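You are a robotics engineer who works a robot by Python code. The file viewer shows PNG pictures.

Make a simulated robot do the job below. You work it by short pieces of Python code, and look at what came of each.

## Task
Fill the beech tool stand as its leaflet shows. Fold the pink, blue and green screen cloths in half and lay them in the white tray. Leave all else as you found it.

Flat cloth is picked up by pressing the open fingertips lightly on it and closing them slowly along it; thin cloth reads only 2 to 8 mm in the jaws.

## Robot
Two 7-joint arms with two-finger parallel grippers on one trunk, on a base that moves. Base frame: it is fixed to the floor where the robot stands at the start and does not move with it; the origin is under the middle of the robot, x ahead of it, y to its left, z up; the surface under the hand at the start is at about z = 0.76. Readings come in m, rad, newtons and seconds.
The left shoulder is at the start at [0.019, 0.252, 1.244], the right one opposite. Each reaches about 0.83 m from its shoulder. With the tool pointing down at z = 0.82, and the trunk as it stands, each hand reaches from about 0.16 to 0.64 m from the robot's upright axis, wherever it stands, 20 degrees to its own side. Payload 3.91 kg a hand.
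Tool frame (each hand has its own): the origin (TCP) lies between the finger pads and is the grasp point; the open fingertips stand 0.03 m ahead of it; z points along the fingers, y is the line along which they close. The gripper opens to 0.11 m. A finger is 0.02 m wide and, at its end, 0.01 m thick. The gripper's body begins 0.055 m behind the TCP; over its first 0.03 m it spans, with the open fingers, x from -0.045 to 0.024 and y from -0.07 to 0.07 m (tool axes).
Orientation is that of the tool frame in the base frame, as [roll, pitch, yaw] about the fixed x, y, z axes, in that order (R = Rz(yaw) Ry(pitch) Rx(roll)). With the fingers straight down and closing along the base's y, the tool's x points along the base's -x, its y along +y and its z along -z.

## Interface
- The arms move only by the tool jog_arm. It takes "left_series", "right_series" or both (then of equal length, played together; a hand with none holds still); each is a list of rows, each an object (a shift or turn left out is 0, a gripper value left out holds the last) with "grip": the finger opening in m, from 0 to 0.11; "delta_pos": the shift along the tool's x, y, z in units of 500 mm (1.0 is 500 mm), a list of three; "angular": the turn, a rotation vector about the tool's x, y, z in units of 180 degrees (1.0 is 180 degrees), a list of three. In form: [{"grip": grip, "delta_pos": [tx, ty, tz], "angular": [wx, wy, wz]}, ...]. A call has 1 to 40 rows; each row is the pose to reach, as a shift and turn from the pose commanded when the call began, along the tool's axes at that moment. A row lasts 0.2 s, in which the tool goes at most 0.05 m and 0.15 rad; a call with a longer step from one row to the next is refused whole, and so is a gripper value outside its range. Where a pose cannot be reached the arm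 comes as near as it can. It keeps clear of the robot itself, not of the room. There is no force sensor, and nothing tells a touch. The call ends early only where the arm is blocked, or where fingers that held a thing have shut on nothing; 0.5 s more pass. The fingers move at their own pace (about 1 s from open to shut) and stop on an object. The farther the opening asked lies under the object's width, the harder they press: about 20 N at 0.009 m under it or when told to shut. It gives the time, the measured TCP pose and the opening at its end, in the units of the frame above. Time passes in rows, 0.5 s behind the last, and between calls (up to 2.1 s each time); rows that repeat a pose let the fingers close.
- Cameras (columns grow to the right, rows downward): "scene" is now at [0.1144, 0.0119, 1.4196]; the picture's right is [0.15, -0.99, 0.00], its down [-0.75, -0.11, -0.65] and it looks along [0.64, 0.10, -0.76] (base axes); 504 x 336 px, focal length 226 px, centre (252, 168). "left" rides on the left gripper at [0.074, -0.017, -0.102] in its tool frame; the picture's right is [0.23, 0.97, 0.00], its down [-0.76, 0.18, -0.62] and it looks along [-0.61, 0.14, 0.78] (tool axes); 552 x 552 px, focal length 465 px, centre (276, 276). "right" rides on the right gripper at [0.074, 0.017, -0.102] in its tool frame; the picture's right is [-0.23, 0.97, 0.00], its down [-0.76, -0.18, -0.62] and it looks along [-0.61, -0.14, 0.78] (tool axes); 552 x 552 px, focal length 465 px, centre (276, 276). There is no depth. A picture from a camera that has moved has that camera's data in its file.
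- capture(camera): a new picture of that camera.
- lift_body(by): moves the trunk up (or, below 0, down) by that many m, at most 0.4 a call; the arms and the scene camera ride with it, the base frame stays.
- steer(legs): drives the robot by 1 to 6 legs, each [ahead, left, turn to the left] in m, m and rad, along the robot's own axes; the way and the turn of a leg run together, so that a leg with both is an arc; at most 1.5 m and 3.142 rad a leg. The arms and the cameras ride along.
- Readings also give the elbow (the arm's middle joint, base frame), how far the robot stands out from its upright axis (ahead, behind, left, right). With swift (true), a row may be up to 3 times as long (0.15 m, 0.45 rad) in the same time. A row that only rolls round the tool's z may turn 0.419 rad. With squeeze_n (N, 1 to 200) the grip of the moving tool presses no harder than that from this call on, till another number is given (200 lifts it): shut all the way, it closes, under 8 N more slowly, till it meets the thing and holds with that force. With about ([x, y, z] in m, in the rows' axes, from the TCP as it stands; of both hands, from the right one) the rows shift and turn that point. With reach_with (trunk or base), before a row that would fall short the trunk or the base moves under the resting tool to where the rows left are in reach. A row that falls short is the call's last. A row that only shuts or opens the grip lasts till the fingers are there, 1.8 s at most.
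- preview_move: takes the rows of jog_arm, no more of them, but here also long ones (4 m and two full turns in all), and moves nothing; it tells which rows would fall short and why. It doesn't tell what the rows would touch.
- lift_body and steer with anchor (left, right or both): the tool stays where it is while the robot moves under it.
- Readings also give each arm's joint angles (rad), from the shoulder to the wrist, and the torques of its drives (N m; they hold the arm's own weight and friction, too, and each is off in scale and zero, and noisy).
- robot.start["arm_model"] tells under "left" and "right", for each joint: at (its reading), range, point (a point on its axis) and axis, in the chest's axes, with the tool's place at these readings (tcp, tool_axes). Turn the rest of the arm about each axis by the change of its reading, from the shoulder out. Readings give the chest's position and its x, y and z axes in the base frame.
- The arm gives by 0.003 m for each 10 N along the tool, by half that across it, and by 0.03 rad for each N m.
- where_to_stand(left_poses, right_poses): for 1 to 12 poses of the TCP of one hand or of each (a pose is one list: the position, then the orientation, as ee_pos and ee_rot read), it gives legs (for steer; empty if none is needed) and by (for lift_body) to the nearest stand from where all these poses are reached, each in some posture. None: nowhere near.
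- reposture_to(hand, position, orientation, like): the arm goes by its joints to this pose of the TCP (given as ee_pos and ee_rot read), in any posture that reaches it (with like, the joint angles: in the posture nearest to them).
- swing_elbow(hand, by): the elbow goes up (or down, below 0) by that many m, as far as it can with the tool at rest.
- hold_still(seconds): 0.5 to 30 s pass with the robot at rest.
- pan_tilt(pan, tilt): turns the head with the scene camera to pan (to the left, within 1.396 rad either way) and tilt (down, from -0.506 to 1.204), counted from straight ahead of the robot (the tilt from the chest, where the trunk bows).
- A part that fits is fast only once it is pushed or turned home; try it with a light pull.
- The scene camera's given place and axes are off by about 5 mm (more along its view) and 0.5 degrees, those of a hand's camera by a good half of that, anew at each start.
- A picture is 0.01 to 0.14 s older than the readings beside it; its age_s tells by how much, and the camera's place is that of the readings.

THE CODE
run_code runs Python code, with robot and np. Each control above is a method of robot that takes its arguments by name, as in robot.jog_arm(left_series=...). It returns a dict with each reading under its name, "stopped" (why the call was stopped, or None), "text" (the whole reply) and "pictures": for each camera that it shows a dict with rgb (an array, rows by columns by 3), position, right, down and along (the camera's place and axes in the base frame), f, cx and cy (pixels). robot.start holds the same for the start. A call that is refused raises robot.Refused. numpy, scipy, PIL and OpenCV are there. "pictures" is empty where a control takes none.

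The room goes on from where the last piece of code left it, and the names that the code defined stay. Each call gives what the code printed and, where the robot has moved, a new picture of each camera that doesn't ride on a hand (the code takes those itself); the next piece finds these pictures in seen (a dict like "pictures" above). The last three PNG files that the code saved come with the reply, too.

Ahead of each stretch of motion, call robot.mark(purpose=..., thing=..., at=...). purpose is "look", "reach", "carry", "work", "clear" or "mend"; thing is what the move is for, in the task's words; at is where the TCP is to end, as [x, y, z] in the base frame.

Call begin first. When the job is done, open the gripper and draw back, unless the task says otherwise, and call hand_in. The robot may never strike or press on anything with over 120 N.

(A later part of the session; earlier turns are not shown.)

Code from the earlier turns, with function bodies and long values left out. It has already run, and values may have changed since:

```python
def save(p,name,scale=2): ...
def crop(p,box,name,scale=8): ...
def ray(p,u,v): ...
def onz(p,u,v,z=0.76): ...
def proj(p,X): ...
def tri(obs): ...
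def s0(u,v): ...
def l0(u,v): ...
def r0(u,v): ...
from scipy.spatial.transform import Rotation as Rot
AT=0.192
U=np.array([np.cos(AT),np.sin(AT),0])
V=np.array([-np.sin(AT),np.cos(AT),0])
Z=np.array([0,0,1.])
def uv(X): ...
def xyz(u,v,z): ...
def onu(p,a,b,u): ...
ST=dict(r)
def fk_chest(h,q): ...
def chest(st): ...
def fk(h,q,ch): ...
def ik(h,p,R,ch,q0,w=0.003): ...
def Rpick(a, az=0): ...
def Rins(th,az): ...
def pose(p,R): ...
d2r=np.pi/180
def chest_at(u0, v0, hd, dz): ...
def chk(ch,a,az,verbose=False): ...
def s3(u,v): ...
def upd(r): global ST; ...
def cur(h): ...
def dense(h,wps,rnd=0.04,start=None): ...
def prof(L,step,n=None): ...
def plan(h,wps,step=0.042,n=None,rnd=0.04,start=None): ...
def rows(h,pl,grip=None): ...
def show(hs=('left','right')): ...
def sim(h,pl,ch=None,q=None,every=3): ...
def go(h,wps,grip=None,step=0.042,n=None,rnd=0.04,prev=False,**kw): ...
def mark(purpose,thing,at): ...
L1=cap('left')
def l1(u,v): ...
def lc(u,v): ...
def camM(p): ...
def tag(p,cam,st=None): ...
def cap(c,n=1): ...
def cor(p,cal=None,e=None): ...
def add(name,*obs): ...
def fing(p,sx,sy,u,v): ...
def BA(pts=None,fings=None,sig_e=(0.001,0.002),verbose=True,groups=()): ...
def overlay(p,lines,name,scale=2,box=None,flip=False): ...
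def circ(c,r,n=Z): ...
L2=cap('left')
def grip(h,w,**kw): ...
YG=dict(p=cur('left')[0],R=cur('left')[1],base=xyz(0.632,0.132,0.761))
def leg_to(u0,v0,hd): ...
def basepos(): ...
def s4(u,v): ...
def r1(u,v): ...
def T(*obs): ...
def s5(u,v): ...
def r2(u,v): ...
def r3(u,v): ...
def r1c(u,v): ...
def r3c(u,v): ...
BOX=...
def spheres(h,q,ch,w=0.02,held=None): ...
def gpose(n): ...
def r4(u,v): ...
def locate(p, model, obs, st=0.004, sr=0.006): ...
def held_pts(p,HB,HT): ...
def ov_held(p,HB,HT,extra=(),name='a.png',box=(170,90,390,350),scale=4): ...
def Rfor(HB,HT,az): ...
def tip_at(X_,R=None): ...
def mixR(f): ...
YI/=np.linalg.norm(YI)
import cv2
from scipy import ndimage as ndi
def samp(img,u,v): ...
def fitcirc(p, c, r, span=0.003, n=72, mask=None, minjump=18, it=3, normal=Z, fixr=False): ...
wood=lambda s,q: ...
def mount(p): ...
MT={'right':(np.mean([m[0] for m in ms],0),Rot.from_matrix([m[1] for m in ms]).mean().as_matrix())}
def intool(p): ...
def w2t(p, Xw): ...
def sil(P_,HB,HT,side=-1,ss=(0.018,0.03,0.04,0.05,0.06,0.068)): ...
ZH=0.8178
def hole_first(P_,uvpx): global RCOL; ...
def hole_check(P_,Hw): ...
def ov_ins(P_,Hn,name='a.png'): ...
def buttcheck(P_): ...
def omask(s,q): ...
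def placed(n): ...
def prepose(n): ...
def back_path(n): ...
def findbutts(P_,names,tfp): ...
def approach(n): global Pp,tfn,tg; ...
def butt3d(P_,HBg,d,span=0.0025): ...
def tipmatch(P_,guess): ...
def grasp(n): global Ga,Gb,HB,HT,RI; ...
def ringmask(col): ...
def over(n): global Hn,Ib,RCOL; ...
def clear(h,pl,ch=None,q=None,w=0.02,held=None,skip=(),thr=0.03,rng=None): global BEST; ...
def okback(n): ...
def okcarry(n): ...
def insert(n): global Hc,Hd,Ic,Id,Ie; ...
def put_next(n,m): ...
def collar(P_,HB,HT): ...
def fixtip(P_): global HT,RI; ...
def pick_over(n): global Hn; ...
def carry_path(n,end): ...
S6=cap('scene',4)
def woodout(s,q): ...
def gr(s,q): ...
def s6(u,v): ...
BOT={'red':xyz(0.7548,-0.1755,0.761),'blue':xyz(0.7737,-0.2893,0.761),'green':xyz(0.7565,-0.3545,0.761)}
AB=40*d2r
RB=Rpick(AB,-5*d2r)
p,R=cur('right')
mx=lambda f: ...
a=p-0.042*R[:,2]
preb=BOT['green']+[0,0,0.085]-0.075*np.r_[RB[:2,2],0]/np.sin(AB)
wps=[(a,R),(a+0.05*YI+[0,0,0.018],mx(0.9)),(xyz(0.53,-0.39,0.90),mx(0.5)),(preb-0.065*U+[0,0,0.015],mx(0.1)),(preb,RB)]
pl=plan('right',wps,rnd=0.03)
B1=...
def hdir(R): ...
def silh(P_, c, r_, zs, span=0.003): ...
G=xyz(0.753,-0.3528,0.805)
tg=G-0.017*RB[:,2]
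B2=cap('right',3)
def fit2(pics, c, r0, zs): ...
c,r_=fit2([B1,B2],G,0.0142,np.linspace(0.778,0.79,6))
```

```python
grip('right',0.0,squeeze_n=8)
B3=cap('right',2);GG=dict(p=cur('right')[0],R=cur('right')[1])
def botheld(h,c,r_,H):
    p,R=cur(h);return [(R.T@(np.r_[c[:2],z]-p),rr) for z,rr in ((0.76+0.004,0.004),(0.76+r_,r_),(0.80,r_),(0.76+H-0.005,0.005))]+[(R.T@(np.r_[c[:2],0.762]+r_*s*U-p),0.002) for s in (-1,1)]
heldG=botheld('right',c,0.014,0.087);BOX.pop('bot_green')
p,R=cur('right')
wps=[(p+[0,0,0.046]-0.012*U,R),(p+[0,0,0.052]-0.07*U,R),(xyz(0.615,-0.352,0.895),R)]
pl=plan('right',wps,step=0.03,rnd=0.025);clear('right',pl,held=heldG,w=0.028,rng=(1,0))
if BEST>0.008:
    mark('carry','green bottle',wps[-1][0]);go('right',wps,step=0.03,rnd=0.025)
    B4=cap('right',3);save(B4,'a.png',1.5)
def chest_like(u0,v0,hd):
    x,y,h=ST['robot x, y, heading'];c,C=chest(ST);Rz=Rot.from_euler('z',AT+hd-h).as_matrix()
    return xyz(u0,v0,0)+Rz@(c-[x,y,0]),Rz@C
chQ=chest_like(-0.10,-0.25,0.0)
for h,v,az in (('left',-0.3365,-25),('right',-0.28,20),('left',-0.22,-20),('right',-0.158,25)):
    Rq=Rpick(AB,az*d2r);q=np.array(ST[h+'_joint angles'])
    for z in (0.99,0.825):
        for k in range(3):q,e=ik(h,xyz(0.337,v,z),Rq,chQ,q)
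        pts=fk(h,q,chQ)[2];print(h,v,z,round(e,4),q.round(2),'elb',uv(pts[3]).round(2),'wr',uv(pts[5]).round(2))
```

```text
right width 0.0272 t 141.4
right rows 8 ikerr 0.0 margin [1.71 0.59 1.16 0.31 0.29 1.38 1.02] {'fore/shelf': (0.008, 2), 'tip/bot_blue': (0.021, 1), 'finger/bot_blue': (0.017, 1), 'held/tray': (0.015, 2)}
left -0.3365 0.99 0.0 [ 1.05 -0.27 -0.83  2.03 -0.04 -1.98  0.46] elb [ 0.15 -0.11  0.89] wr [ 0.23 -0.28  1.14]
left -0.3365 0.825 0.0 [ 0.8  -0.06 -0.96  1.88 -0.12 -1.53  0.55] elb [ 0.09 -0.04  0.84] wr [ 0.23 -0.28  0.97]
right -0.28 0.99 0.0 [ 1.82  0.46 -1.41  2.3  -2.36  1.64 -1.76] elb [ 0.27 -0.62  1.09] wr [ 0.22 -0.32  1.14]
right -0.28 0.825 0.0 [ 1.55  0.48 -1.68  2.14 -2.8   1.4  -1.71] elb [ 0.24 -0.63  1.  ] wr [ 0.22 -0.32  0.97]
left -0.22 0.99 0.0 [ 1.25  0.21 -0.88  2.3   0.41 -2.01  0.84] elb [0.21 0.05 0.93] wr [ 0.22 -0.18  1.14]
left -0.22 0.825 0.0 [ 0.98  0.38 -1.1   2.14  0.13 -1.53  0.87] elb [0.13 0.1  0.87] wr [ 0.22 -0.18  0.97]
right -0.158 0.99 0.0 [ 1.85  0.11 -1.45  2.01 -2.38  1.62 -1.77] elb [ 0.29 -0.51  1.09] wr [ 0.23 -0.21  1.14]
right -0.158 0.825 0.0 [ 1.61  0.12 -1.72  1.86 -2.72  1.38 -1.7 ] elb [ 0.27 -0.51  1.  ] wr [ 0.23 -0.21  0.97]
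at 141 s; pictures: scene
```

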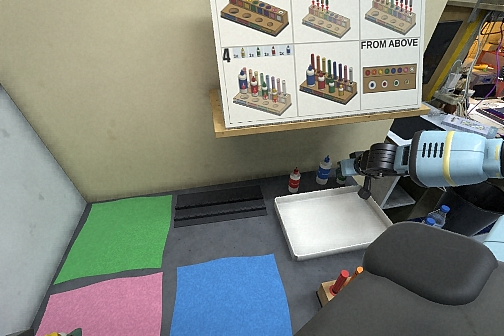

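```python
wps=[(p+[0,0,0.04]-0.02*U,R),(p+[0,0,0.047]-0.07*U,R),(xyz(0.615,-0.352,0.89),R)]
pl=plan('right',wps,step=0.025,rnd=0.012);clear('right',pl,held=heldG,w=0.028,rng=(1,0))
if BEST>0.007:
    mark('carry','green bottle',wps[-1][0]);go('right',wps,step=0.025,rnd=0.012)
    B4=cap('right',3);save(B4,'a.png',1.5)
```

```text
right rows 9 ikerr 0.0 margin [1.72 0.59 1.15 0.31 0.26 1.39 1.06] {'fore/shelf': (0.014, 2), 'tip/bot_blue': (0.021, 1), 'finger/bot_blue': (0.019, 1), 'held/table': (0.025, 1), 'held/tray': (0.009, 2)}
right uvz [ 0.6147 -0.3509  0.8908] z [ 0.644 -0.055 -0.763] w 0.0272 elb [ 0.285 -0.479  1.217] q [1.264, 1.969, -1.424, 2.203, -2.599, 0.623, -1.67]
at 144 s; pictures: scene, a.png
```

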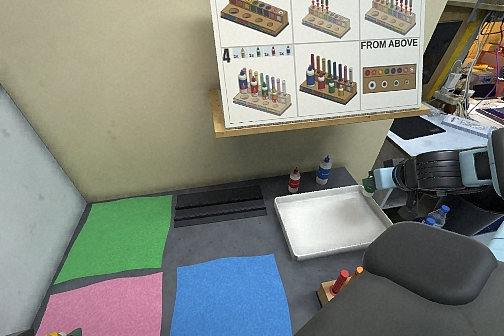

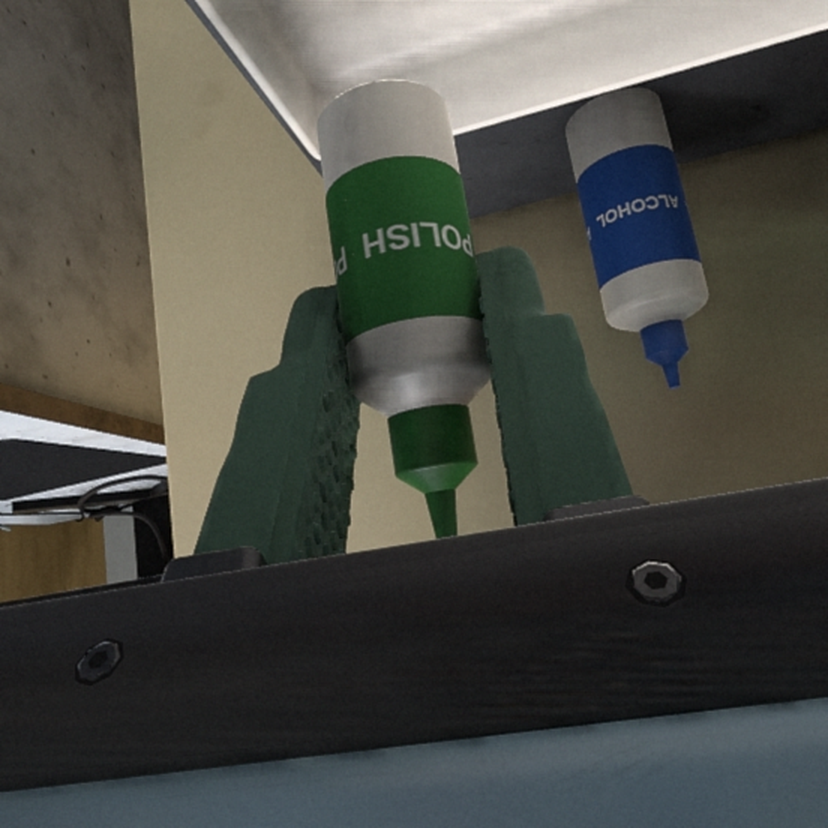

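```python
def base_path(lg,n=12):
    x,y,h=ST['robot x, y, heading'];out=[]
    for i in range(n):
        h+=lg[2]/n/2;x+=(lg[0]*np.cos(h)-lg[1]*np.sin(h))/n;y+=(lg[0]*np.sin(h)+lg[1]*np.cos(h))/n;h+=lg[2]/n/2
        b=uv(np.array([x,y,0]));out.append((b[0],b[1],h-AT))
    return out
lg=leg_to(-0.10,-0.25,0.0);print(lg)
q=np.array(ST['right_joint angles']);p,R=cur('right')
for b in base_path(lg,8):
    ch=chest_like(*b);q,e=ik('right',p,R,ch,q);pts=fk('right',q,ch)[2];pl_=fk('left',ST['left_joint angles'],ch)
    print(np.round(b,2),round(e,4),q.round(2),uv(pts[3]).round(2),'L',uv(pl_[0]).round(3),uv(pl_[2][3]).round(2))
```

```text
[-0.22085503066219858, -0.2577138330107736, -0.417]
[0.05 0.01 0.36] 0.0 [ 1.3   1.78 -1.32  2.21 -2.54  0.82 -1.73] [ 0.29 -0.53  1.18] L [0.392 0.286 0.91 ] [0.1  0.36 0.83]
[ 0.03 -0.03  0.31] 0.0 [ 1.35  1.56 -1.26  2.18 -2.51  1.01 -1.78] [ 0.3  -0.56  1.13] L [0.391 0.228 0.91 ] [0.1  0.32 0.83]
[ 0.02 -0.07  0.26] 0.0 [ 1.42  1.34 -1.25  2.1  -2.51  1.15 -1.83] [ 0.31 -0.58  1.09] L [0.386 0.17  0.91 ] [0.1  0.28 0.83]
[-0.   -0.11  0.21] 0.0 [ 1.49  1.12 -1.25  2.   -2.52  1.25 -1.86] [ 0.32 -0.59  1.06] L [0.379 0.113 0.91 ] [0.1  0.23 0.83]
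[-0.03 -0.15  0.16] 0.0 [ 1.55  0.9  -1.27  1.85 -2.53  1.3  -1.9 ] [ 0.32 -0.59  1.05] L [0.369 0.056 0.91 ] [0.09 0.19 0.83]
[-0.05 -0.18  0.1 ] 0.0 [ 1.6   0.69 -1.3   1.68 -2.54  1.31 -1.94] [ 0.31 -0.59  1.04] L [ 0.356 -0.001  0.91 ] [0.09 0.15 0.83]
[-0.07 -0.22  0.05] 0.0 [ 1.65  0.48 -1.32  1.46 -2.54  1.28 -1.99] [ 0.3  -0.58  1.04] L [ 0.34  -0.056  0.91 ] [0.08 0.11 0.83]
[-0.1  -0.25  0.  ] 0.0 [ 1.69  0.26 -1.33  1.18 -2.53  1.21 -2.06] [ 0.28 -0.56  1.04] L [ 0.321 -0.111  0.91 ] [0.07 0.07 0.83]
at 144 s; pictures: none, as the robot has not moved
```

```python
mark('carry','yellow bottle',xyz(0.321,-0.111,0.91))
t0=ST['t'];r=upd(robot.steer(legs=[lg],anchor='right'));print(r['stopped'],ST['t']-t0,basepos());show()
upd(robot.pan_tilt(pan=0.0,tilt=0.55))
L4=cap('left',2);save(L4,'left.png',2)
```

```text
None 7.400000000000006 [-0.0966 -0.2512 -0.006 ]
left uvz [ 0.3245 -0.1154  0.9104] z [ 0.538 -0.194 -0.82 ] w 0.023 elb [0.075 0.063 0.834] q [0.71, 0.229, -0.435, 2.435, 0.248, -1.941, 0.3]
right uvz [ 0.6173 -0.3578  0.8905] z [ 0.639 -0.061 -0.767] w 0.0272 elb [ 0.274 -0.561  1.036] q [1.667, 0.25, -1.279, 1.176, -2.559, 1.225, -2.094]
at 152 s; pictures: scene, left.png
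```

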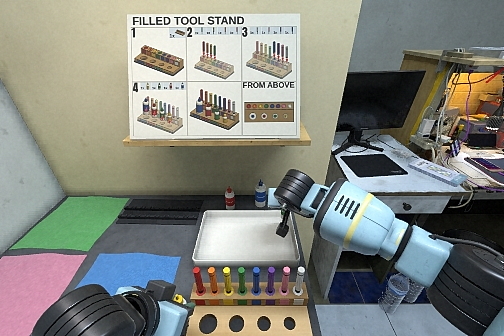

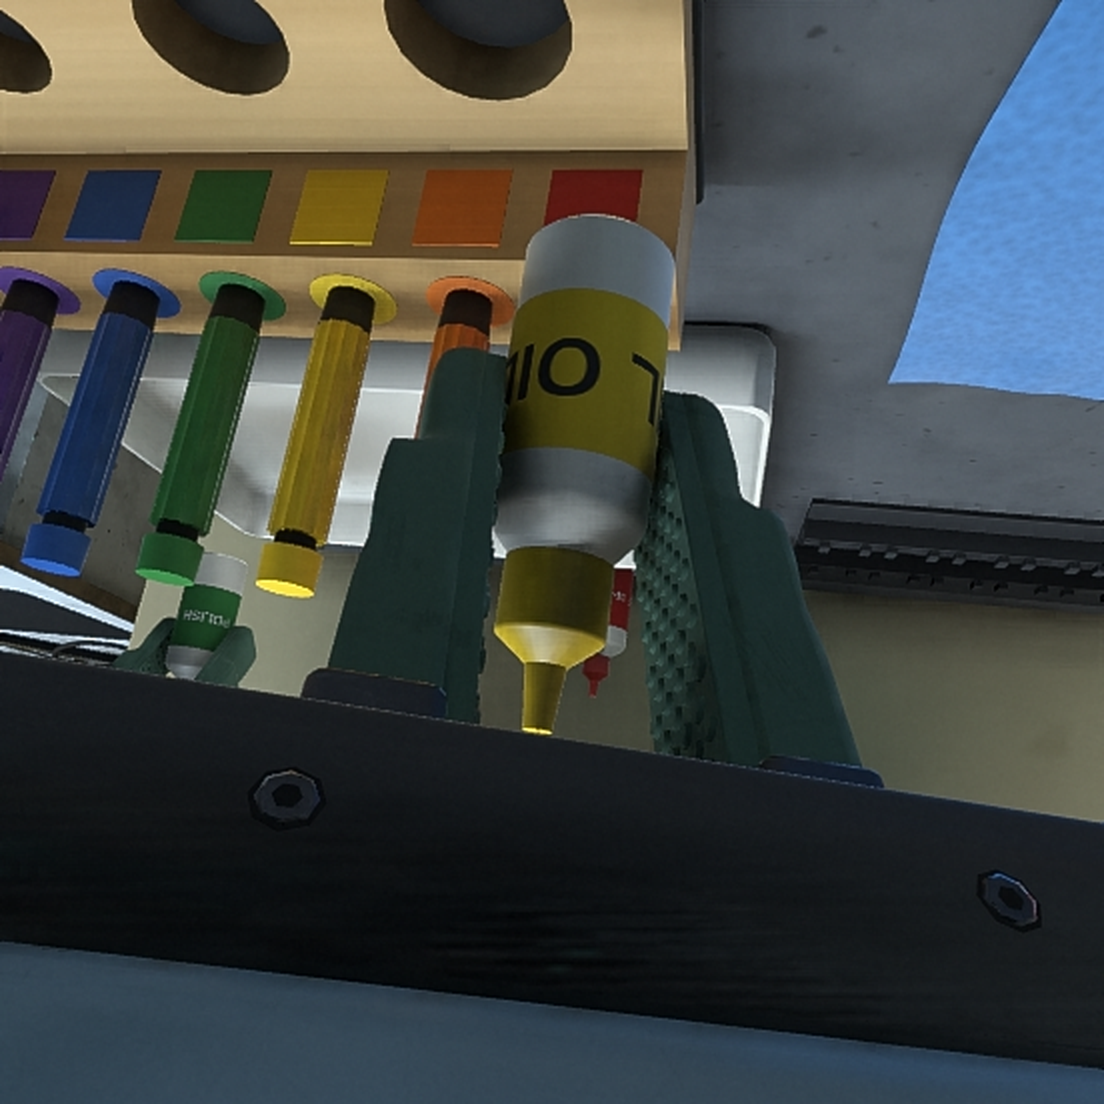

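```python
c,r_=fit2([L1,L2],xyz(0.632,0.132,0.79),0.012,np.linspace(0.779,0.792,6))
def bottom_z(P_,c,r_,z0,span=0.006):
    pc=cor(P_);w=c-pc['position'];w[2]=0;w/=np.linalg.norm(w);n=np.cross(Z,w);out=[]
    for t_ in np.linspace(-0.9,0.9,13):
        zz=np.linspace(z0-span,z0+span,61);e=-w*np.cos(t_)+n*np.sin(t_);q=np.array([proj(pc,np.r_[(c+r_*e)[:2],z]) for z in zz])
        g=np.linalg.norm(np.gradient(ndi.gaussian_filter1d(samp(P_['rgb'],q[:,0],q[:,1]),1.5,axis=0),axis=0),axis=1);g=np.maximum(g-0.5*g.max(),0);out.append(g@zz/g.sum())
    return np.median(out),np.std(out)
print('L2 bottom',bottom_z(L2,c,0.012,0.761),'L1',bottom_z(L1,c,0.012,0.761))
YB_t=YG['R'].T@(np.r_[c[:2],0.762]-YG['p']);YA_t=YG['R'].T@Z
g=L4['tp']+L4['tR']@YB_t
c4,D=silh(L4,g,0.012,g[2]+np.linspace(0.006,0.013,6));zb=bottom_z(L4,c4,0.012,g[2]);print(uv(g),uv(c4),zb)
POCK={'blue':(xyz(0.3475,-0.158,0.786),0.0195),'red':(xyz(0.347,-0.2203,0.786),0.017),'green':(xyz(0.347,-0.2803,0.786),0.015),'yellow':(xyz(0.3467,-0.3365,0.786),0.013)}
def woodout(s,q): return s[-1,0]>120 and s[-1,0]>s[-1,1]>s[-1,2] and s[-1,0]-s[-1,2]>35 and s[2].sum()<0.7*s[-1].sum()
for n,px in (('blue',(478,25)),('red',(210,25))):
    f=fitcirc(L4,onz(cor(L4),px[0]/2,px[1]/2,0.786),POCK[n][1],span=0.005,mask=woodout,it=4);print(n,uv(f[0]),f[1:])
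for px in ((471,298),(353,299),(242,297),(136,294)):print(uv(onz(cor(L4),px[0]/2,px[1]/2,ZH)))
print('face bottom',uv(onz(cor(L4),400/2,152/2,0.786)),'top',uv(onz(cor(L4),400/2,257/2,ZH)))
```

```text
r 0.011172408861322241 [array([0.6249, 0.1322, 0.79  ]), array([0.6249, 0.1322, 0.79  ])]
L2 bottom (np.float64(0.7638830523256201), np.float64(0.0019867784068567556)) L1 (np.float64(0.7653972933939024), np.float64(0.0013122131988175846))
[ 0.3268 -0.1173  0.8591] [ 0.3289 -0.117   0.8591] (np.float64(0.8627473895702549), np.float64(0.0004180055663405198))
blue [ 0.3531 -0.1552  0.786 ] (np.float64(0.02016977396046362), 43, np.float64(7.144137617471139e-05))
red [ 0.3524 -0.2178  0.786 ] (np.float64(0.017067284658726766), 47, np.float64(7.552056681368186e-05))
[ 0.4065 -0.1655  0.8178]
[ 0.4078 -0.1988  0.8178]
[ 0.4078 -0.2313  0.8178]
[ 0.4072 -0.2637  0.8178]
face bottom [ 0.3894 -0.1853  0.786 ] top [ 0.3894 -0.1793  0.8178]
at 152 s; pictures: none, as the robot has not moved
```

```python
YBt=w2t(L4,np.r_[c4[:2],zb[0]]);print(YBt,YA_t,YB_t)
def Rup(At,a,az):
    R=Rpick(a,az*d2r);return Rot.from_rotvec(np.cross(R@At,Z)).as_matrix()@R
POFF=xyz(0.0055,0.0027,0)
RQ=Rup(YA_t,35*d2r,-22)
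e=POCK['yellow'][0]+POFF+[0,0,0.02]-RQ@YBt
p,R=cur('left')
wps=[(e+[0,0,0.012]-0.012*U+0.06*V,RQ),(e,RQ)]
heldY=[(YBt+s*YA_t,r_) for s,r_ in ((0.004,0.004),(0.012,0.012),(0.04,0.012),(0.07,0.005))]
pl=plan('left',wps);clear('left',pl,held=heldY,w=0.024);sim('left',pl)
print(robot.preview_move(left_series=rows('left',pl))['text'])
```

```text
[ 0.0231 -0.0005  0.0417] [-0.5778 -0.0005 -0.8162] [ 0.0271 -0.0015  0.0436]
left rows 8 ikerr 0.0 margin [1.87 0.25 1.7  0.1  2.66 0.08 2.51] {'body/sd_green': (0.029, 6), 'body/sd_blue': (0.021, 7), 'body/sd_purple': (0.025, 7), 'tip/standhi': (0.018, 7), 'tip/sd_yellow': (0.028, 3), 'tip/sd_green': (0.026, 4), 'tip/sd_blue': (0.022, 5), 'tip/sd_purple': (0.014, 6), 'tip/sd_pink': (0.011, 7), 'tip/sd_white': (0.024, 7), 'finger/sd_blue': (0.028, 5), 'finger/sd_purple': (0.021, 7), 'finger/sd_pink': (0.021, 7), 'held/standlo': (0.024, 7), 'held/standhi': (0.019, 7), 'held/sd_pink': (0.024, 7), 'held/sd_white': (0.028, 7)}
0 0.0 [ 0.72  0.2  -0.49  2.41  0.21 -1.93  0.32] tcp [ 0.326 -0.132  0.906] elb [0.077 0.053 0.833] wr [ 0.224 -0.094  1.061]
3 0.0 [ 0.75  0.05 -0.72  2.21  0.01 -1.83  0.4 ] tcp [ 0.332 -0.226  0.878] elb [ 0.086 -0.003  0.832] wr [ 0.231 -0.186  1.034]
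6 0.0 [ 0.81 -0.12 -0.85  1.93 -0.1  -1.71  0.48] tcp [ 0.345 -0.318  0.856] elb [ 0.098 -0.063  0.843] wr [ 0.243 -0.277  1.011]
7 0.0 [ 0.82 -0.15 -0.87  1.89 -0.12 -1.69  0.49] tcp [ 0.348 -0.331  0.853] elb [ 0.1   -0.072  0.846] wr [ 0.246 -0.29   1.008]
every row is in reach
at 152 s; pictures: scene
```

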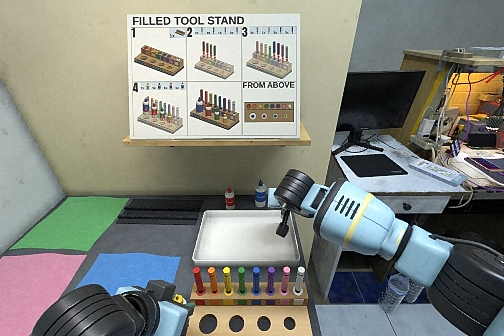

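```python
mark('carry','yellow bottle',e-[0,0,0.04])
go('left',wps)
def pocket_meas(P_,n,guess,Bt,At,rb):
    g=P_['tp']+P_['tR']@Bt
    c,D=silh(P_,g,rb,g[2]+np.linspace(0.004,0.011,6),span=0.002);zb=bottom_z(P_,c,rb,g[2],span=0.003)
    B=np.r_[c[:2],zb[0]];f=fitcirc(P_,guess,POCK[n][1],span=0.004,mask=woodout,it=4,n=120)
    o=cor(P_)['position'];Pk=o+(f[0]-o)*POCK[n][1]/f[1]
    print('bottle',uv(B),round(zb[1],5),'tool',w2t(P_,B),'\npocket plane',uv(f[0]),f[1:],'by size',uv(Pk))
    return B,f[0],Pk
L5=cap('left',3)
B,Pp_,Pk=pocket_meas(L5,'yellow',POCK['yellow'][0]+POFF,YBt,YA_t,0.012)
f=fitcirc(L5,POCK['green'][0]+POFF,0.015,span=0.004,mask=woodout,it=4);print('green',uv(f[0]),f[1:])
overlay(L5,[circ(B,0.012),circ(Pp_,0.013),circ(f[0],0.015)],'a.png',2.5,(100,0,552,300))
```

```text
left uvz [ 0.3482 -0.3322  0.8531] z [ 0.535 -0.211 -0.818] w 0.023 elb [ 0.098 -0.075  0.846] q [0.815, -0.157, -0.86, 1.88, -0.126, -1.693, 0.48]
bottle [ 0.3544 -0.3352  0.804 ] 0.00036 tool [ 0.0222 -0.0006  0.0442] 
pocket plane [ 0.3522 -0.3328  0.786 ] (np.float64(0.013255998274024355), 39, np.float64(3.834649259351619e-05)) by size [ 0.3499 -0.3323  0.7881]
green [ 0.353  -0.2756  0.786 ] (np.float64(0.015377728766104227), 49, np.float64(6.0252908105358494e-05))
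at 154 s; pictures: scene, a.png
```

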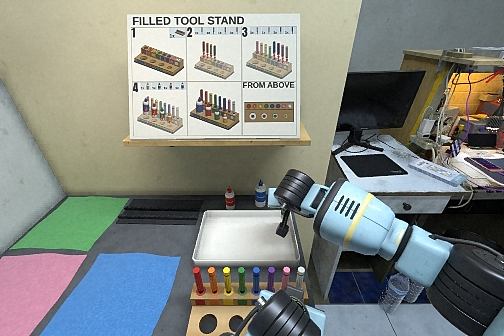

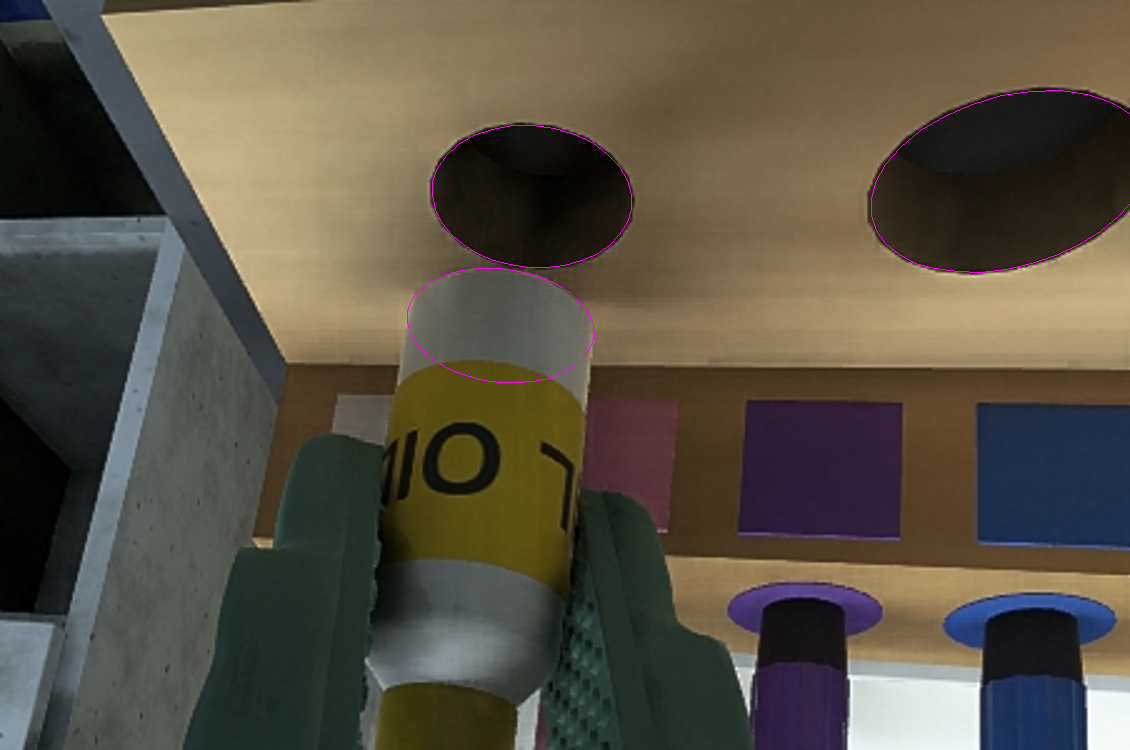

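```python
def woodout(s,q): return s[-1,0]>70 and s[-1,0]>s[-1,1]>s[-1,2] and s[-1,0]-s[-1,2]>25 and s[2].sum()<0.75*s[-1].sum()
B,Pp_,Pk=pocket_meas(L5,'yellow',Pp_,YBt,YA_t,0.012)
o=MT['left'][0];Bt=w2t(L5,B);Bt=Bt+0.0012*(Bt-o)/np.linalg.norm(Bt-o);YBt=Bt
def fromcam(P_,Xw): return P_['tp']+P_['tR']@w2t(P_,Xw)
PK=fromcam(L5,Pk);print(uv(PK))
los=RQ@(YBt-o);los/=-los[2];print('line of sight per unit drop',uv(los))
go('left',[(PK-0.005*los-RQ@YBt,RQ)],n=3)
L6=cap('left',3)
def rim_meas(P_,n,PK):
    f=fitcirc(P_,PK,POCK[n][1],span=0.003,mask=woodout,it=4,n=144,fixr=True);Pn=fromcam(P_,f[0]);print('rim pts',f[2],round(f[3],5),'shift mm',uv(Pn-PK)*1000);return Pn
PK2=rim_meas(L6,'yellow',PK)
def ov_bot(P_,Bt,At,rb,PK,n,box=(190,20,420,220)):
    overlay(intool(P_),[circ(Bt,rb,At),circ(P_['tR'].T@(PK-P_['tp']),POCK[n][1],P_['tR'].T@Z)],'a.png',4,box)
ov_bot(L6,YBt,YA_t,0.012,PK2,'yellow')
print('bottom - pocket',uv(L6['tp']+L6['tR']@YBt-PK2)*1000)
```

```text
bottle [ 0.3544 -0.3352  0.804 ] 0.00036 tool [ 0.0222 -0.0006  0.0442] 
pocket plane [ 0.3523 -0.3328  0.786 ] (np.float64(0.013258082104783273), 110, np.float64(6.081258594878725e-05)) by size [ 0.3499 -0.3323  0.7881]
[ 0.3503 -0.3324  0.7883]
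line of sight per unit drop [ 1.4035 -0.3293 -1.    ]
left uvz [ 0.3355 -0.3263  0.8429] z [ 0.537 -0.221 -0.814] w 0.023 elb [ 0.086 -0.065  0.838] q [0.771, -0.124, -0.878, 1.92, -0.138, -1.672, 0.487]
rim pts 25 0.00022 shift mm [11.913  -3.0431  0.3098]
bottom - pocket [-18.8933   5.3195   4.7454]
at 155 s; pictures: scene, a.png
```

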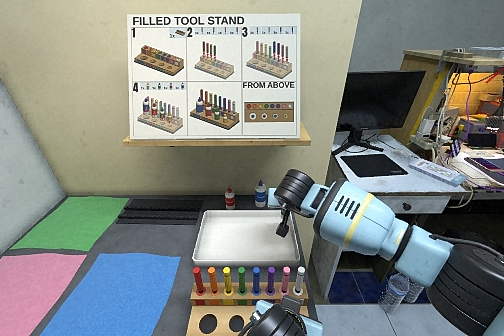

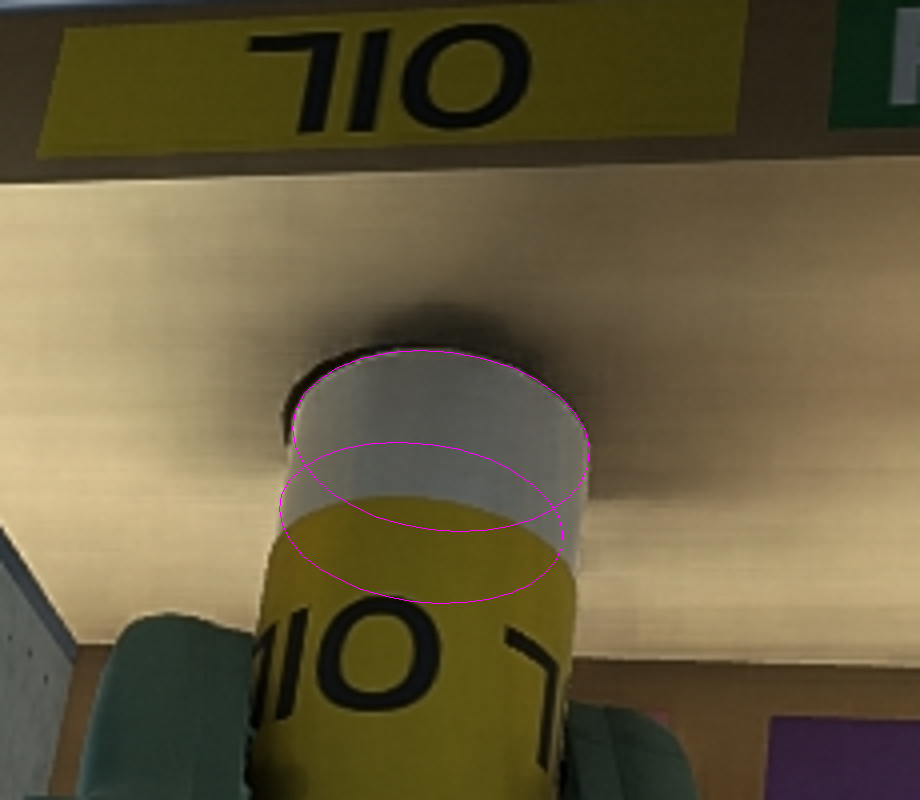

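```python
def nb(P_,n,guess,fixr=True):
    f=fitcirc(P_,guess,POCK[n][1],span=0.003,mask=woodout,it=4,n=120,fixr=fixr);print(n,uv(f[0]),f[1:]);return fromcam(P_,f[0])
g5=nb(L5,'green',xyz(0.3505,-0.276,0.7881));g6=nb(L6,'green',g5)
PK2=PK+(g6-g5);print('shift',uv(g6-g5)*1000)
ov_bot(L6,YBt,YA_t,0.012,PK2,'yellow')
d=L6['tp']+L6['tR']@YBt-PK2;print('bottom - pocket',uv(d)*1000,'at rim level',uv(d+d[2]*los)*1000)
```

```text
green [ 0.3506 -0.2763  0.7881] (0.015, 94, np.float64(7.590206521653192e-05))
green [ 0.3499 -0.2764  0.7883] (0.015, 120, np.float64(6.106191462220724e-05))
shift [-0.7513  0.0558  0.3057]
bottom - pocket [-6.229   2.2206  4.7495] at rim level [0.4369 0.6566 0.    ]
at 155 s; pictures: a.png
```

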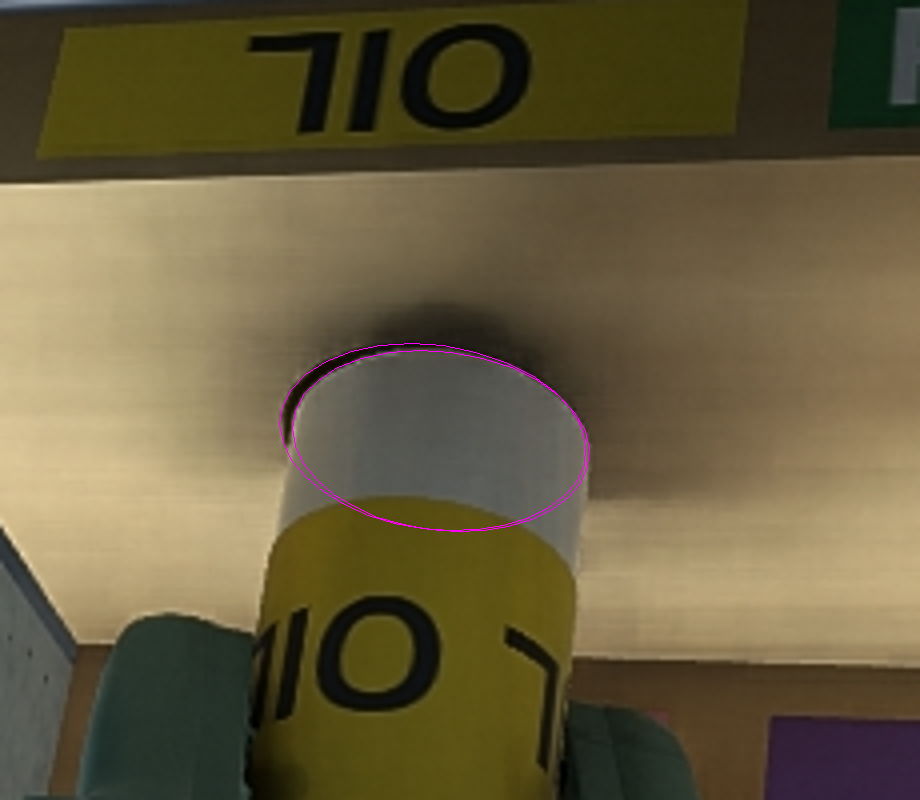

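```python
def slip(Pa,Pb,box):
    x0,y0,x1,y1=box;g=lambda p:cv2.resize(p['rgb'].astype(np.float32),None,fx=4,fy=4,interpolation=cv2.INTER_CUBIC)
    a,b_=g(Pa),g(Pb);m=60;r_=cv2.matchTemplate(b_[y0*4-m:y1*4+m,x0*4-m:x1*4+m],a[y0*4:y1*4,x0*4:x1*4],cv2.TM_CCOEFF_NORMED);_,mx,_,loc=cv2.minMaxLoc(r_)
    s=(np.array(loc)-m)/4;print('slip px',s,round(mx,3));return np.linalg.norm(s)
def enter(h,PK,Rq,Bt,los):
    p,R=cur(h);t0=PK+[0,0,0.0003]-Rq@Bt-0.0003*np.r_[los[:2],0]
    pl=[(p+(t0-p)*0.55,Rq),(t0,Rq),(PK-[0,0,0.002]-Rq@Bt,Rq),(PK-[0,0,0.006]-Rq@Bt,Rq)]
    r=upd(robot.jog_arm(**{h+'_series':rows(h,pl)}));print(r['stopped']);show([h])
enter('left',PK2,RQ,YBt,los)
L7=cap('left',2);slip(L6,L7,(262,160,310,205))
g7=nb(L7,'green',g6);PK3=PK+(g7-g5);print('bottom - pocket',uv(L7['tp']+L7['tR']@YBt-PK3)*1000)
ov_bot(L7,YBt,YA_t,0.012,PK3,'yellow')
```

```text
None
left uvz [ 0.3417 -0.3283  0.832 ] z [ 0.537 -0.221 -0.814] w 0.023 elb [ 0.085 -0.064  0.838] q [0.771, -0.122, -0.874, 1.883, -0.134, -1.632, 0.489]
slip px [0. 0.] 0.995
green [ 0.3493 -0.2766  0.7886] (0.015, 120, np.float64(8.176120851221408e-05))
bottom - pocket [ 0.3888  0.587  -6.5313]
at 156 s; pictures: scene, a.png
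```

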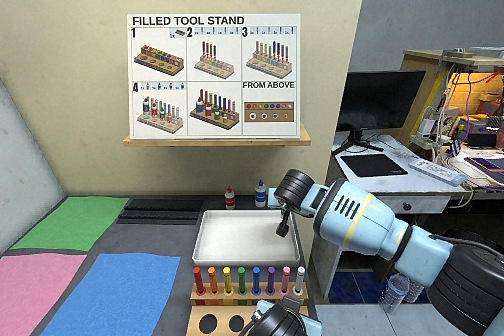

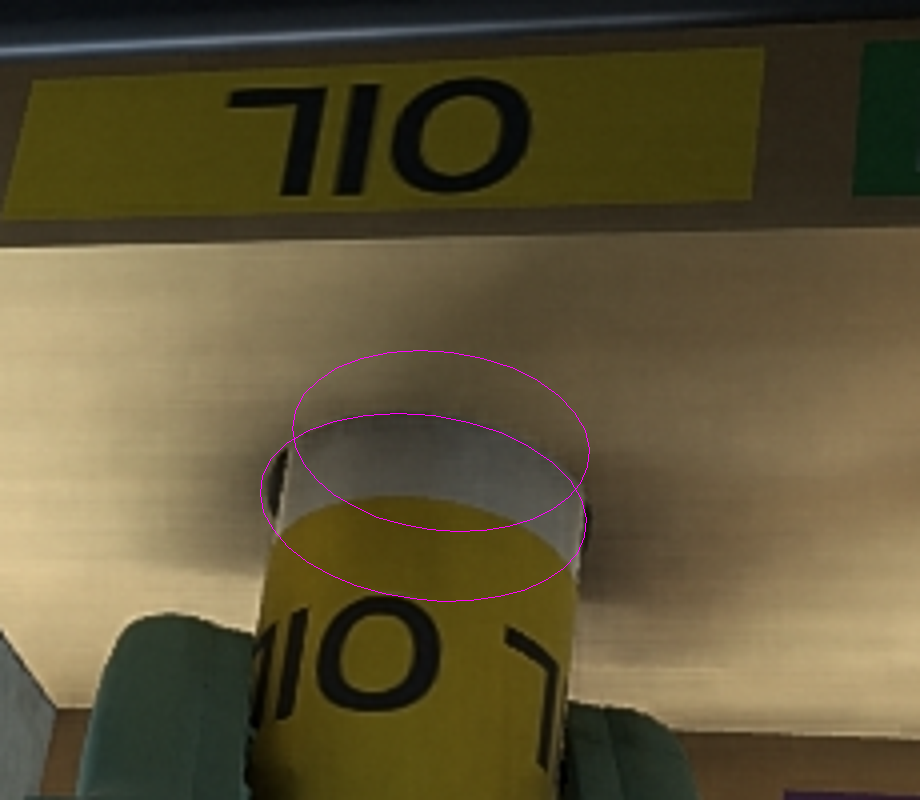

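```python
pc=cor(L5);print('floor far edge at z:',[(z,round(float(np.linalg.norm((onz(pc,100+975/2.5,174/2.5,z)-g5)[:2])),4)) for z in (0.764,0.767,0.77,0.773)])
go('left',[(PK3-[0,0,0.016]-RQ@YBt,RQ)],step=0.006)
L8=cap('left',2);slip(L6,L8,(262,160,310,205))
mark('clear','yellow bottle',cur('left')[0]-0.05*RQ[:,2])
grip('left',0.044)
L9=cap('left',2);slip(L6,L9,(262,160,310,205));save(L9,'a.png',1.5)
```

```text
floor far edge at z: [(0.764, 0.024), (0.767, 0.0206), (0.77, 0.0172), (0.773, 0.0138)]
left uvz [ 0.3414 -0.3286  0.8227] z [ 0.536 -0.214 -0.817] w 0.023 elb [ 0.083 -0.063  0.837] q [0.761, -0.119, -0.878, 1.862, -0.143, -1.613, 0.496]
slip px [0. 0.] 0.978
left width 0.044 t 157.9
slip px [ 2.5 -0.5] 0.964
at 158 s; pictures: scene, a.png
```

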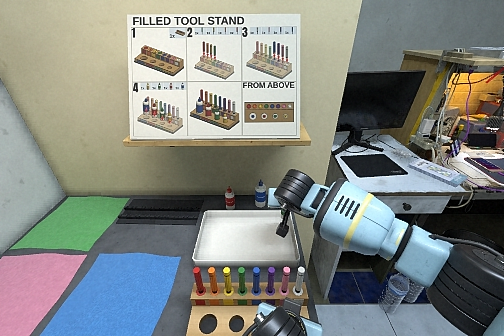

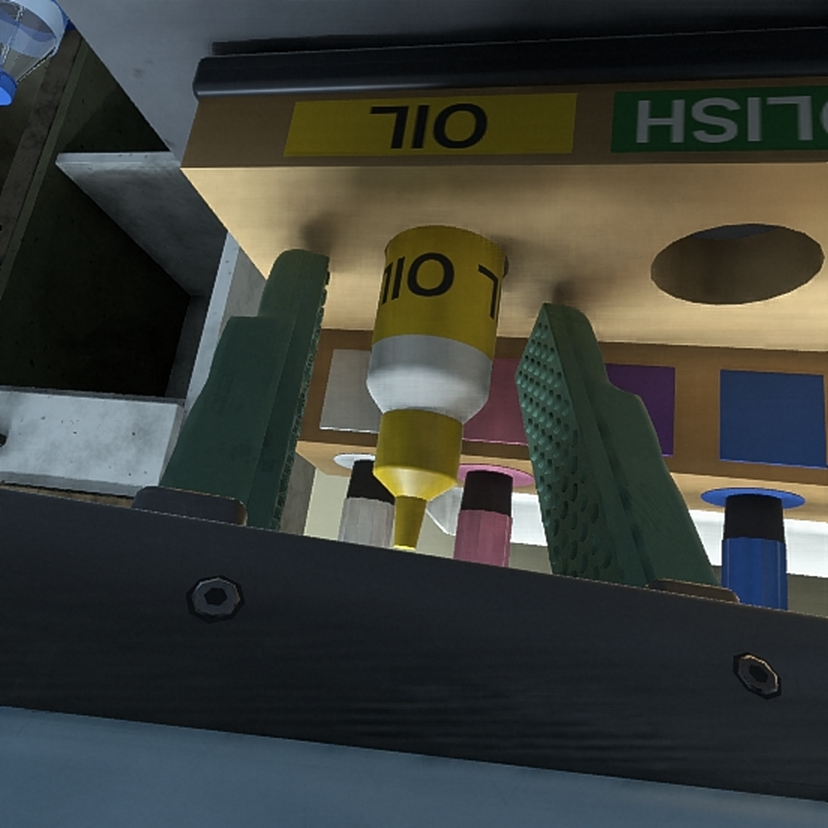

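```python
for n in POCK:POCK[n]=(np.r_[POCK[n][0][:2],0.788],POCK[n][1])
BOX['standlo']=([0.311,-0.385,0.76],[0.425,-0.112,0.788])
def inpocket(n,r_,H):
    c=uv(POCK[n][0]);BOX['in_'+n]=([c[0]-r_,c[1]-r_,0.78],[c[0]+r_,c[1]+r_,0.772+H-0.028]);BOX['cap_'+n]=([c[0]-.008,c[1]-.008,0.78],[c[0]+.008,c[1]+.008,0.772+H])
inpocket('yellow',0.012,0.077)
GA_t=GG['R'].T@Z;g=B4['tp']+B4['tR']@(GG['R'].T@(xyz(0.7496,-0.352,0.759)-GG['p']))
c,D=silh(B4,g,0.014,g[2]+np.linspace(0.004,0.011,6),span=0.002);zb=bottom_z(B4,c,0.014,g[2],span=0.004);print(uv(g),uv(c),zb)
GBt=w2t(B4,np.r_[c[:2],zb[0]]);print(GBt)
RG=Rup(GA_t,AB,-5)
p,R=cur('right');e=POCK['green'][0]+[0,0,0.024]-RG@GBt
wr=[(xyz(0.50,-0.32,0.98),R),(xyz(0.43,-0.30,0.99),RG),(e-0.005*U+[0,0,0.118],RG),(e,RG)]
p,R=cur('left');RW=Rpick(AB,-18*d2r)
wl=[(p-0.055*R[:,2],R),(p-0.06*R[:,2]+0.10*V+[0,0,0.015],R),(xyz(0.32,-0.06,0.90),RW),(xyz(0.40,-0.01,0.90),RW)]
n=15
plr=plan('right',wr,n=n);pll=plan('left',wl,n=n,rnd=0.03)
clear('right',plr,held=heldG,w=0.028,thr=0.025);clear('left',pll,w=0.044,thr=0.02,rng=(2,0));sim('right',plr);sim('left',pll)
def mutual(pll,plr,wl=0.04,wr=0.04,ch=None):
    ql,qr=np.array(ST['left_joint angles']),np.array(ST['right_joint angles']);ch=chest(ST) if ch is None else ch;best=9
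    for (pl_,Rl),(pr,Rr) in zip(pll,plr):
        ql,_=ik('left',pl_,Rl,ch,ql);qr,_=ik('right',pr,Rr,ch,qr);A=spheres('left',ql,ch,wl);B_=spheres('right',qr,ch,wr)
        ca=np.array([s[1] for s in A]);cb=np.array([s[1] for s in B_]);D=np.linalg.norm(ca[:,None]-cb[None],axis=2)-np.array([s[2] for s in A])[:,None]-np.array([s[2] for s in B_])[None];best=min(best,D.min())
    print('arm to arm',round(best,3));return best
mutual(pll,plr)
print(robot.preview_move(left_series=rows('left',pll),right_series=rows('right',plr))['text'])
```

```text
[ 0.6228 -0.3504  0.8314] [ 0.6239 -0.3514  0.8314] (np.float64(0.8309873275161548), np.float64(0.00018243237415202984))
[0.032  0.0003 0.0514]
right rows 15 ikerr 0.0 margin [1.22 0.66 0.94 0.31 0.18 0.   0.94] {'tip/sd_blue': (0.023, 14), 'tip/cap_yellow': (0.024, 14), 'held/standhi': (0.021, 14)}
left rows 15 ikerr 0.0 margin [1.71 0.28 1.66 0.02 2.37 0.13 2.49] {'tip/cap_yellow': (0.015, 2)}
0 0.0 [ 1.67  0.27 -1.28  1.26 -2.56  1.28 -2.06] tcp [ 0.605 -0.353  0.9  ] elb [ 0.274 -0.568  1.037] wr [ 0.483 -0.341  1.046]
3 0.0 [ 1.7   0.34 -1.26  1.61 -2.54  1.55 -1.92] tcp [ 0.533 -0.33   0.955] elb [ 0.272 -0.589  1.047] wr [ 0.411 -0.319  1.101]
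6 0.0 [ 1.7   0.33 -1.25  1.92 -2.52  1.81 -1.76] tcp [ 0.447 -0.305  0.988] elb [ 0.273 -0.586  1.049] wr [ 0.324 -0.294  1.133]
9 0.0 [ 1.74  0.27 -1.35  2.17 -2.45  2.01 -1.47] tcp [ 0.351 -0.283  0.99 ] elb [ 0.28  -0.567  1.058] wr [ 0.229 -0.273  1.135]
12 0.0 [ 1.66  0.29 -1.55  2.16 -2.6   1.9  -1.37] tcp [ 0.337 -0.28   0.91 ] elb [ 0.269 -0.571  1.027] wr [ 0.214 -0.269  1.055]
14 0.0 [ 1.61  0.3  -1.62  2.11 -2.68  1.83 -1.36] tcp [ 0.338 -0.28   0.872] elb [ 0.262 -0.574  1.011] wr [ 0.216 -0.269  1.017]
0 0.0 [ 0.77 -0.11 -0.89  1.91 -0.14 -1.66  0.51] tcp [ 0.333 -0.327  0.835] elb [ 0.085 -0.061  0.837] wr [ 0.231 -0.286  0.99 ]
3 0.0 [ 0.75 -0.03 -0.84  2.17 -0.09 -1.84  0.45] tcp [ 0.311 -0.272  0.876] elb [ 0.08  -0.034  0.832] wr [ 0.209 -0.231  1.031]
6 0.0 [ 0.69  0.14 -0.65  2.37  0.05 -1.87  0.37] tcp [ 0.312 -0.182  0.89 ] elb [0.067 0.028 0.826] wr [ 0.207 -0.142  1.043]
9 0.0 [ 0.59  0.32 -0.38  2.49  0.25 -1.79  0.3 ] tcp [ 0.318 -0.092  0.897] elb [0.037 0.093 0.831] wr [ 0.204 -0.053  1.045]
12 0.0 [ 0.63  0.4  -0.18  2.35  0.44 -1.68  0.2 ] tcp [ 0.37  -0.029  0.9  ] elb [0.05  0.125 0.845] wr [0.254 0.009 1.046]
14 0.0 [ 0.69  0.42 -0.14  2.24  0.49 -1.64  0.15] tcp [ 0.4  -0.01  0.9 ] elb [0.066 0.131 0.853] wr [0.284 0.028 1.046]
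arm to arm 0.037
every row is in reach
at 158 s; pictures: scene
```

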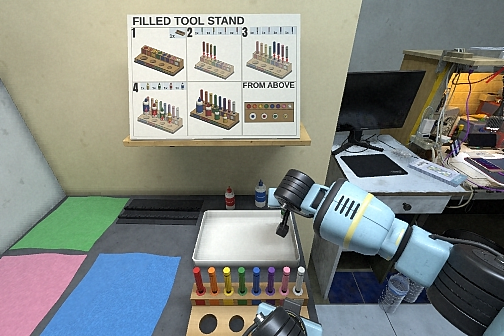

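```python
def pad(pl,n,front=0,h=None):
    pl=([cur(h)]*front if front else [])+list(pl);return pl+[pl[-1]]*(n-len(pl))
def both(pll,plr,gl=None,gr=None,**kw):
    n=max(len(pll),len(plr));pll=pad(pll,n);plr=pad(plr,n)
    r=upd(robot.jog_arm(left_series=rows('left',pll,gl),right_series=rows('right',plr,gr),**kw))
    if r['stopped']:print('STOPPED',r['stopped'],r['text'][:400])
    show();return r
p,R=cur('left')
wl=[(p-0.068*R[:,2],R),(p-0.072*R[:,2]+0.10*V+[0,0,0.012],R),(xyz(0.335,-0.08,0.90),RW),(xyz(0.40,-0.01,0.90),RW)]
RGh=Rup(GA_t,AB,8);p,R=cur('right')
wr=[(xyz(0.50,-0.32,0.98),RGh),(xyz(0.43,-0.30,0.988),RGh),(e-0.005*U+[0,0,0.116],RGh),(e,RG)]
plr=plan('right',wr,n=17);pll=pad(plan('left',wl,n=13,rnd=0.025),17)
clear('right',plr,held=heldG,w=0.028,thr=0.025);b1=BEST;clear('left',pll,w=0.044,thr=0.02,rng=(2,0));m=mutual(pll,plr)
if min(b1,BEST)>0.012 and m>0.03:
    mark('carry','green bottle',e-[0,0,0.04]);both(pll,plr)
    B5=cap('right',3)
    B,Pp_,Pk=pocket_meas(B5,'green',POCK['green'][0],GBt,GA_t,0.014)
    f=fitcirc(B5,POCK['red'][0],0.017,span=0.005,mask=woodout,it=4);print('red',uv(f[0]),f[1:])
    overlay(B5,[circ(B,0.014),circ(Pp_,0.015),circ(f[0],0.017)],'a.png',2,(0,0,552,300))
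```

```text
right rows 17 ikerr 0.0 margin [1.26 0.68 1.06 0.25 0.08 0.09 0.91] {'tip/sd_blue': (0.023, 16), 'tip/cap_yellow': (0.024, 16), 'held/standhi': (0.021, 16), 'held/sd_purple': (0.024, 9)}
left rows 17 ikerr 0.0 margin [1.77 0.28 1.66 0.06 2.38 0.1  2.5 ] {}
arm to arm 0.079
left uvz [ 0.3998 -0.0094  0.9001] z [ 0.605 -0.199 -0.771] w 0.044 elb [0.066 0.127 0.852] q [0.686, 0.405, -0.134, 2.238, 0.489, -1.651, 0.129]
right uvz [ 0.3382 -0.2798  0.8718] z [ 0.645 -0.058 -0.762] w 0.027 elb [ 0.286 -0.562  1.081] q [1.859, 0.257, -1.847, 2.114, -2.517, 1.693, -1.133]
bottle [ 0.3475 -0.2806  0.812 ] 0.00016 tool [0.0322 0.0001 0.0516] 
pocket plane [ 0.3448 -0.2795  0.788 ] (np.float64(0.014780709687436448), 70, np.float64(5.520303146737751e-05)) by size [ 0.3467 -0.2799  0.7863]
Traceback (most recent call last):
  File "code73", line 19, in <module>
    f=fitcirc(B5,POCK['red'][0],0.017,span=0.005,mask=woodout,it=4);print('red',uv(f[0]),f[1:])
                                                                                   ~^^^
TypeError: 'NoneType' object is not subscriptable
at 162 s; pictures: scene
```

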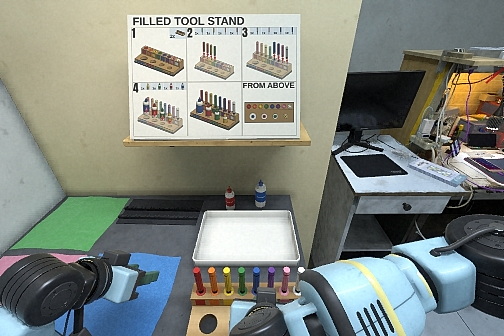

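```python
overlay(B5,[circ(B,0.014),circ(Pp_,0.01478),circ(POCK['red'][0],0.017)],'a.png',2,(0,0,552,380))
```

```text
at 162 s; pictures: a.png
```

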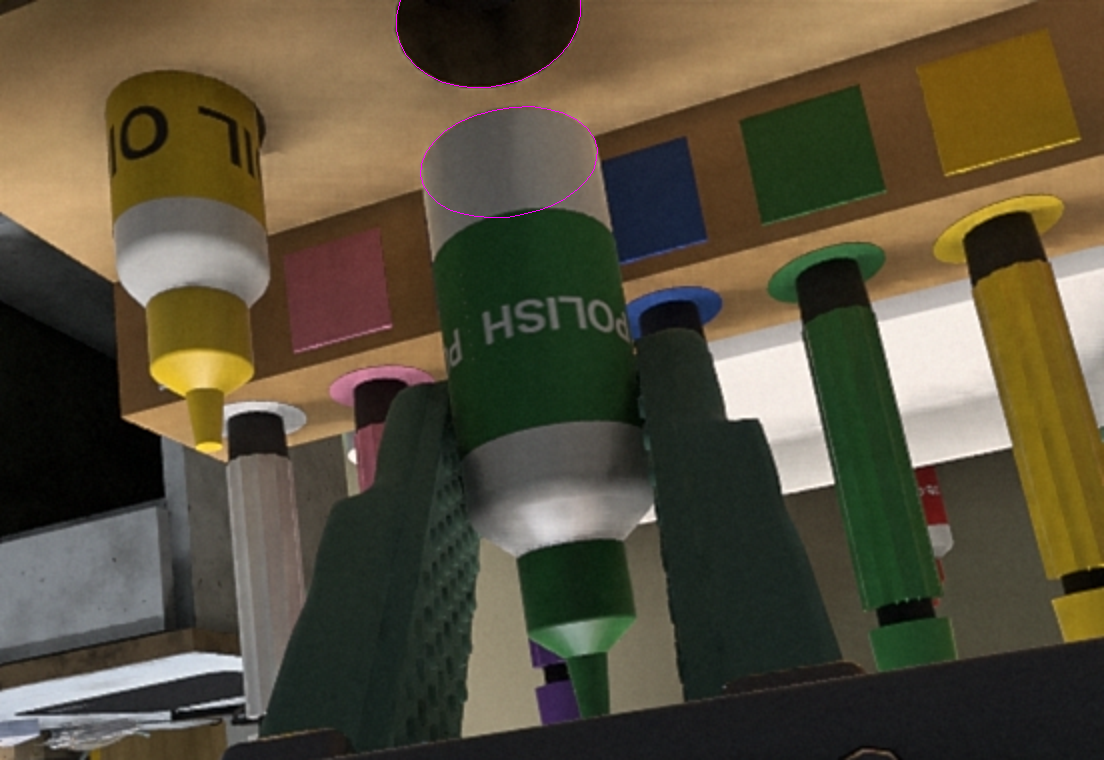

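```python
def ringfit(P_,px,z=ZH):
    c=onz(cor(P_),*px,z);q=proj(cor(P_),c+0.009*V);col=samp(P_['rgb'],np.array([q[0]]),np.array([q[1]]))[0]
    f=fitcirc(P_,c,0.0114,mask=ringmask(col),n=144,span=0.0025,it=4);print(uv(f[0]),f[1:]);return f[0]
rg_=[ringfit(B5,px) for px in ((826/2,272/2),(998/2,230/2))]
rp=onz(cor(B5),381/2,386/2,ZH);print(uv(rp),np.linalg.norm(rg_[0]-rg_[1]),np.linalg.norm(rp-rg_[1])/4)
print('face',uv(onz(cor(B5),800/2,73/2,0.788)),uv(onz(cor(B5),950/2,192/2,ZH)))
print('L5 rings');rl=[ringfit(L5,(100+u/2.5,v/2.5)) for u,v in ((805,607),(1030,621))];print(np.linalg.norm(rl[0]-rl[1]))
```

```text
[ 0.4035 -0.2318  0.8178] (np.float64(0.011661053037585314), 52, np.float64(5.7434370156907166e-05))
[ 0.404  -0.1991  0.8178] (np.float64(0.011679335583857399), 55, np.float64(5.9095701327933556e-05))
[ 0.4016 -0.3291  0.8178] 0.03263201815270843 0.03248509606996659
face [ 0.3809 -0.2308  0.788 ] [ 0.3829 -0.2109  0.8178]
L5 rings
[ 0.4103 -0.2923  0.8178] (np.float64(0.011981275185273156), 99, np.float64(9.258394658394689e-05))
[ 0.4113 -0.2589  0.8178] (np.float64(0.01195136176004738), 48, np.float64(6.700238049917647e-05))
0.0334168829244612
at 162 s; pictures: none, as the robot has not moved
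```

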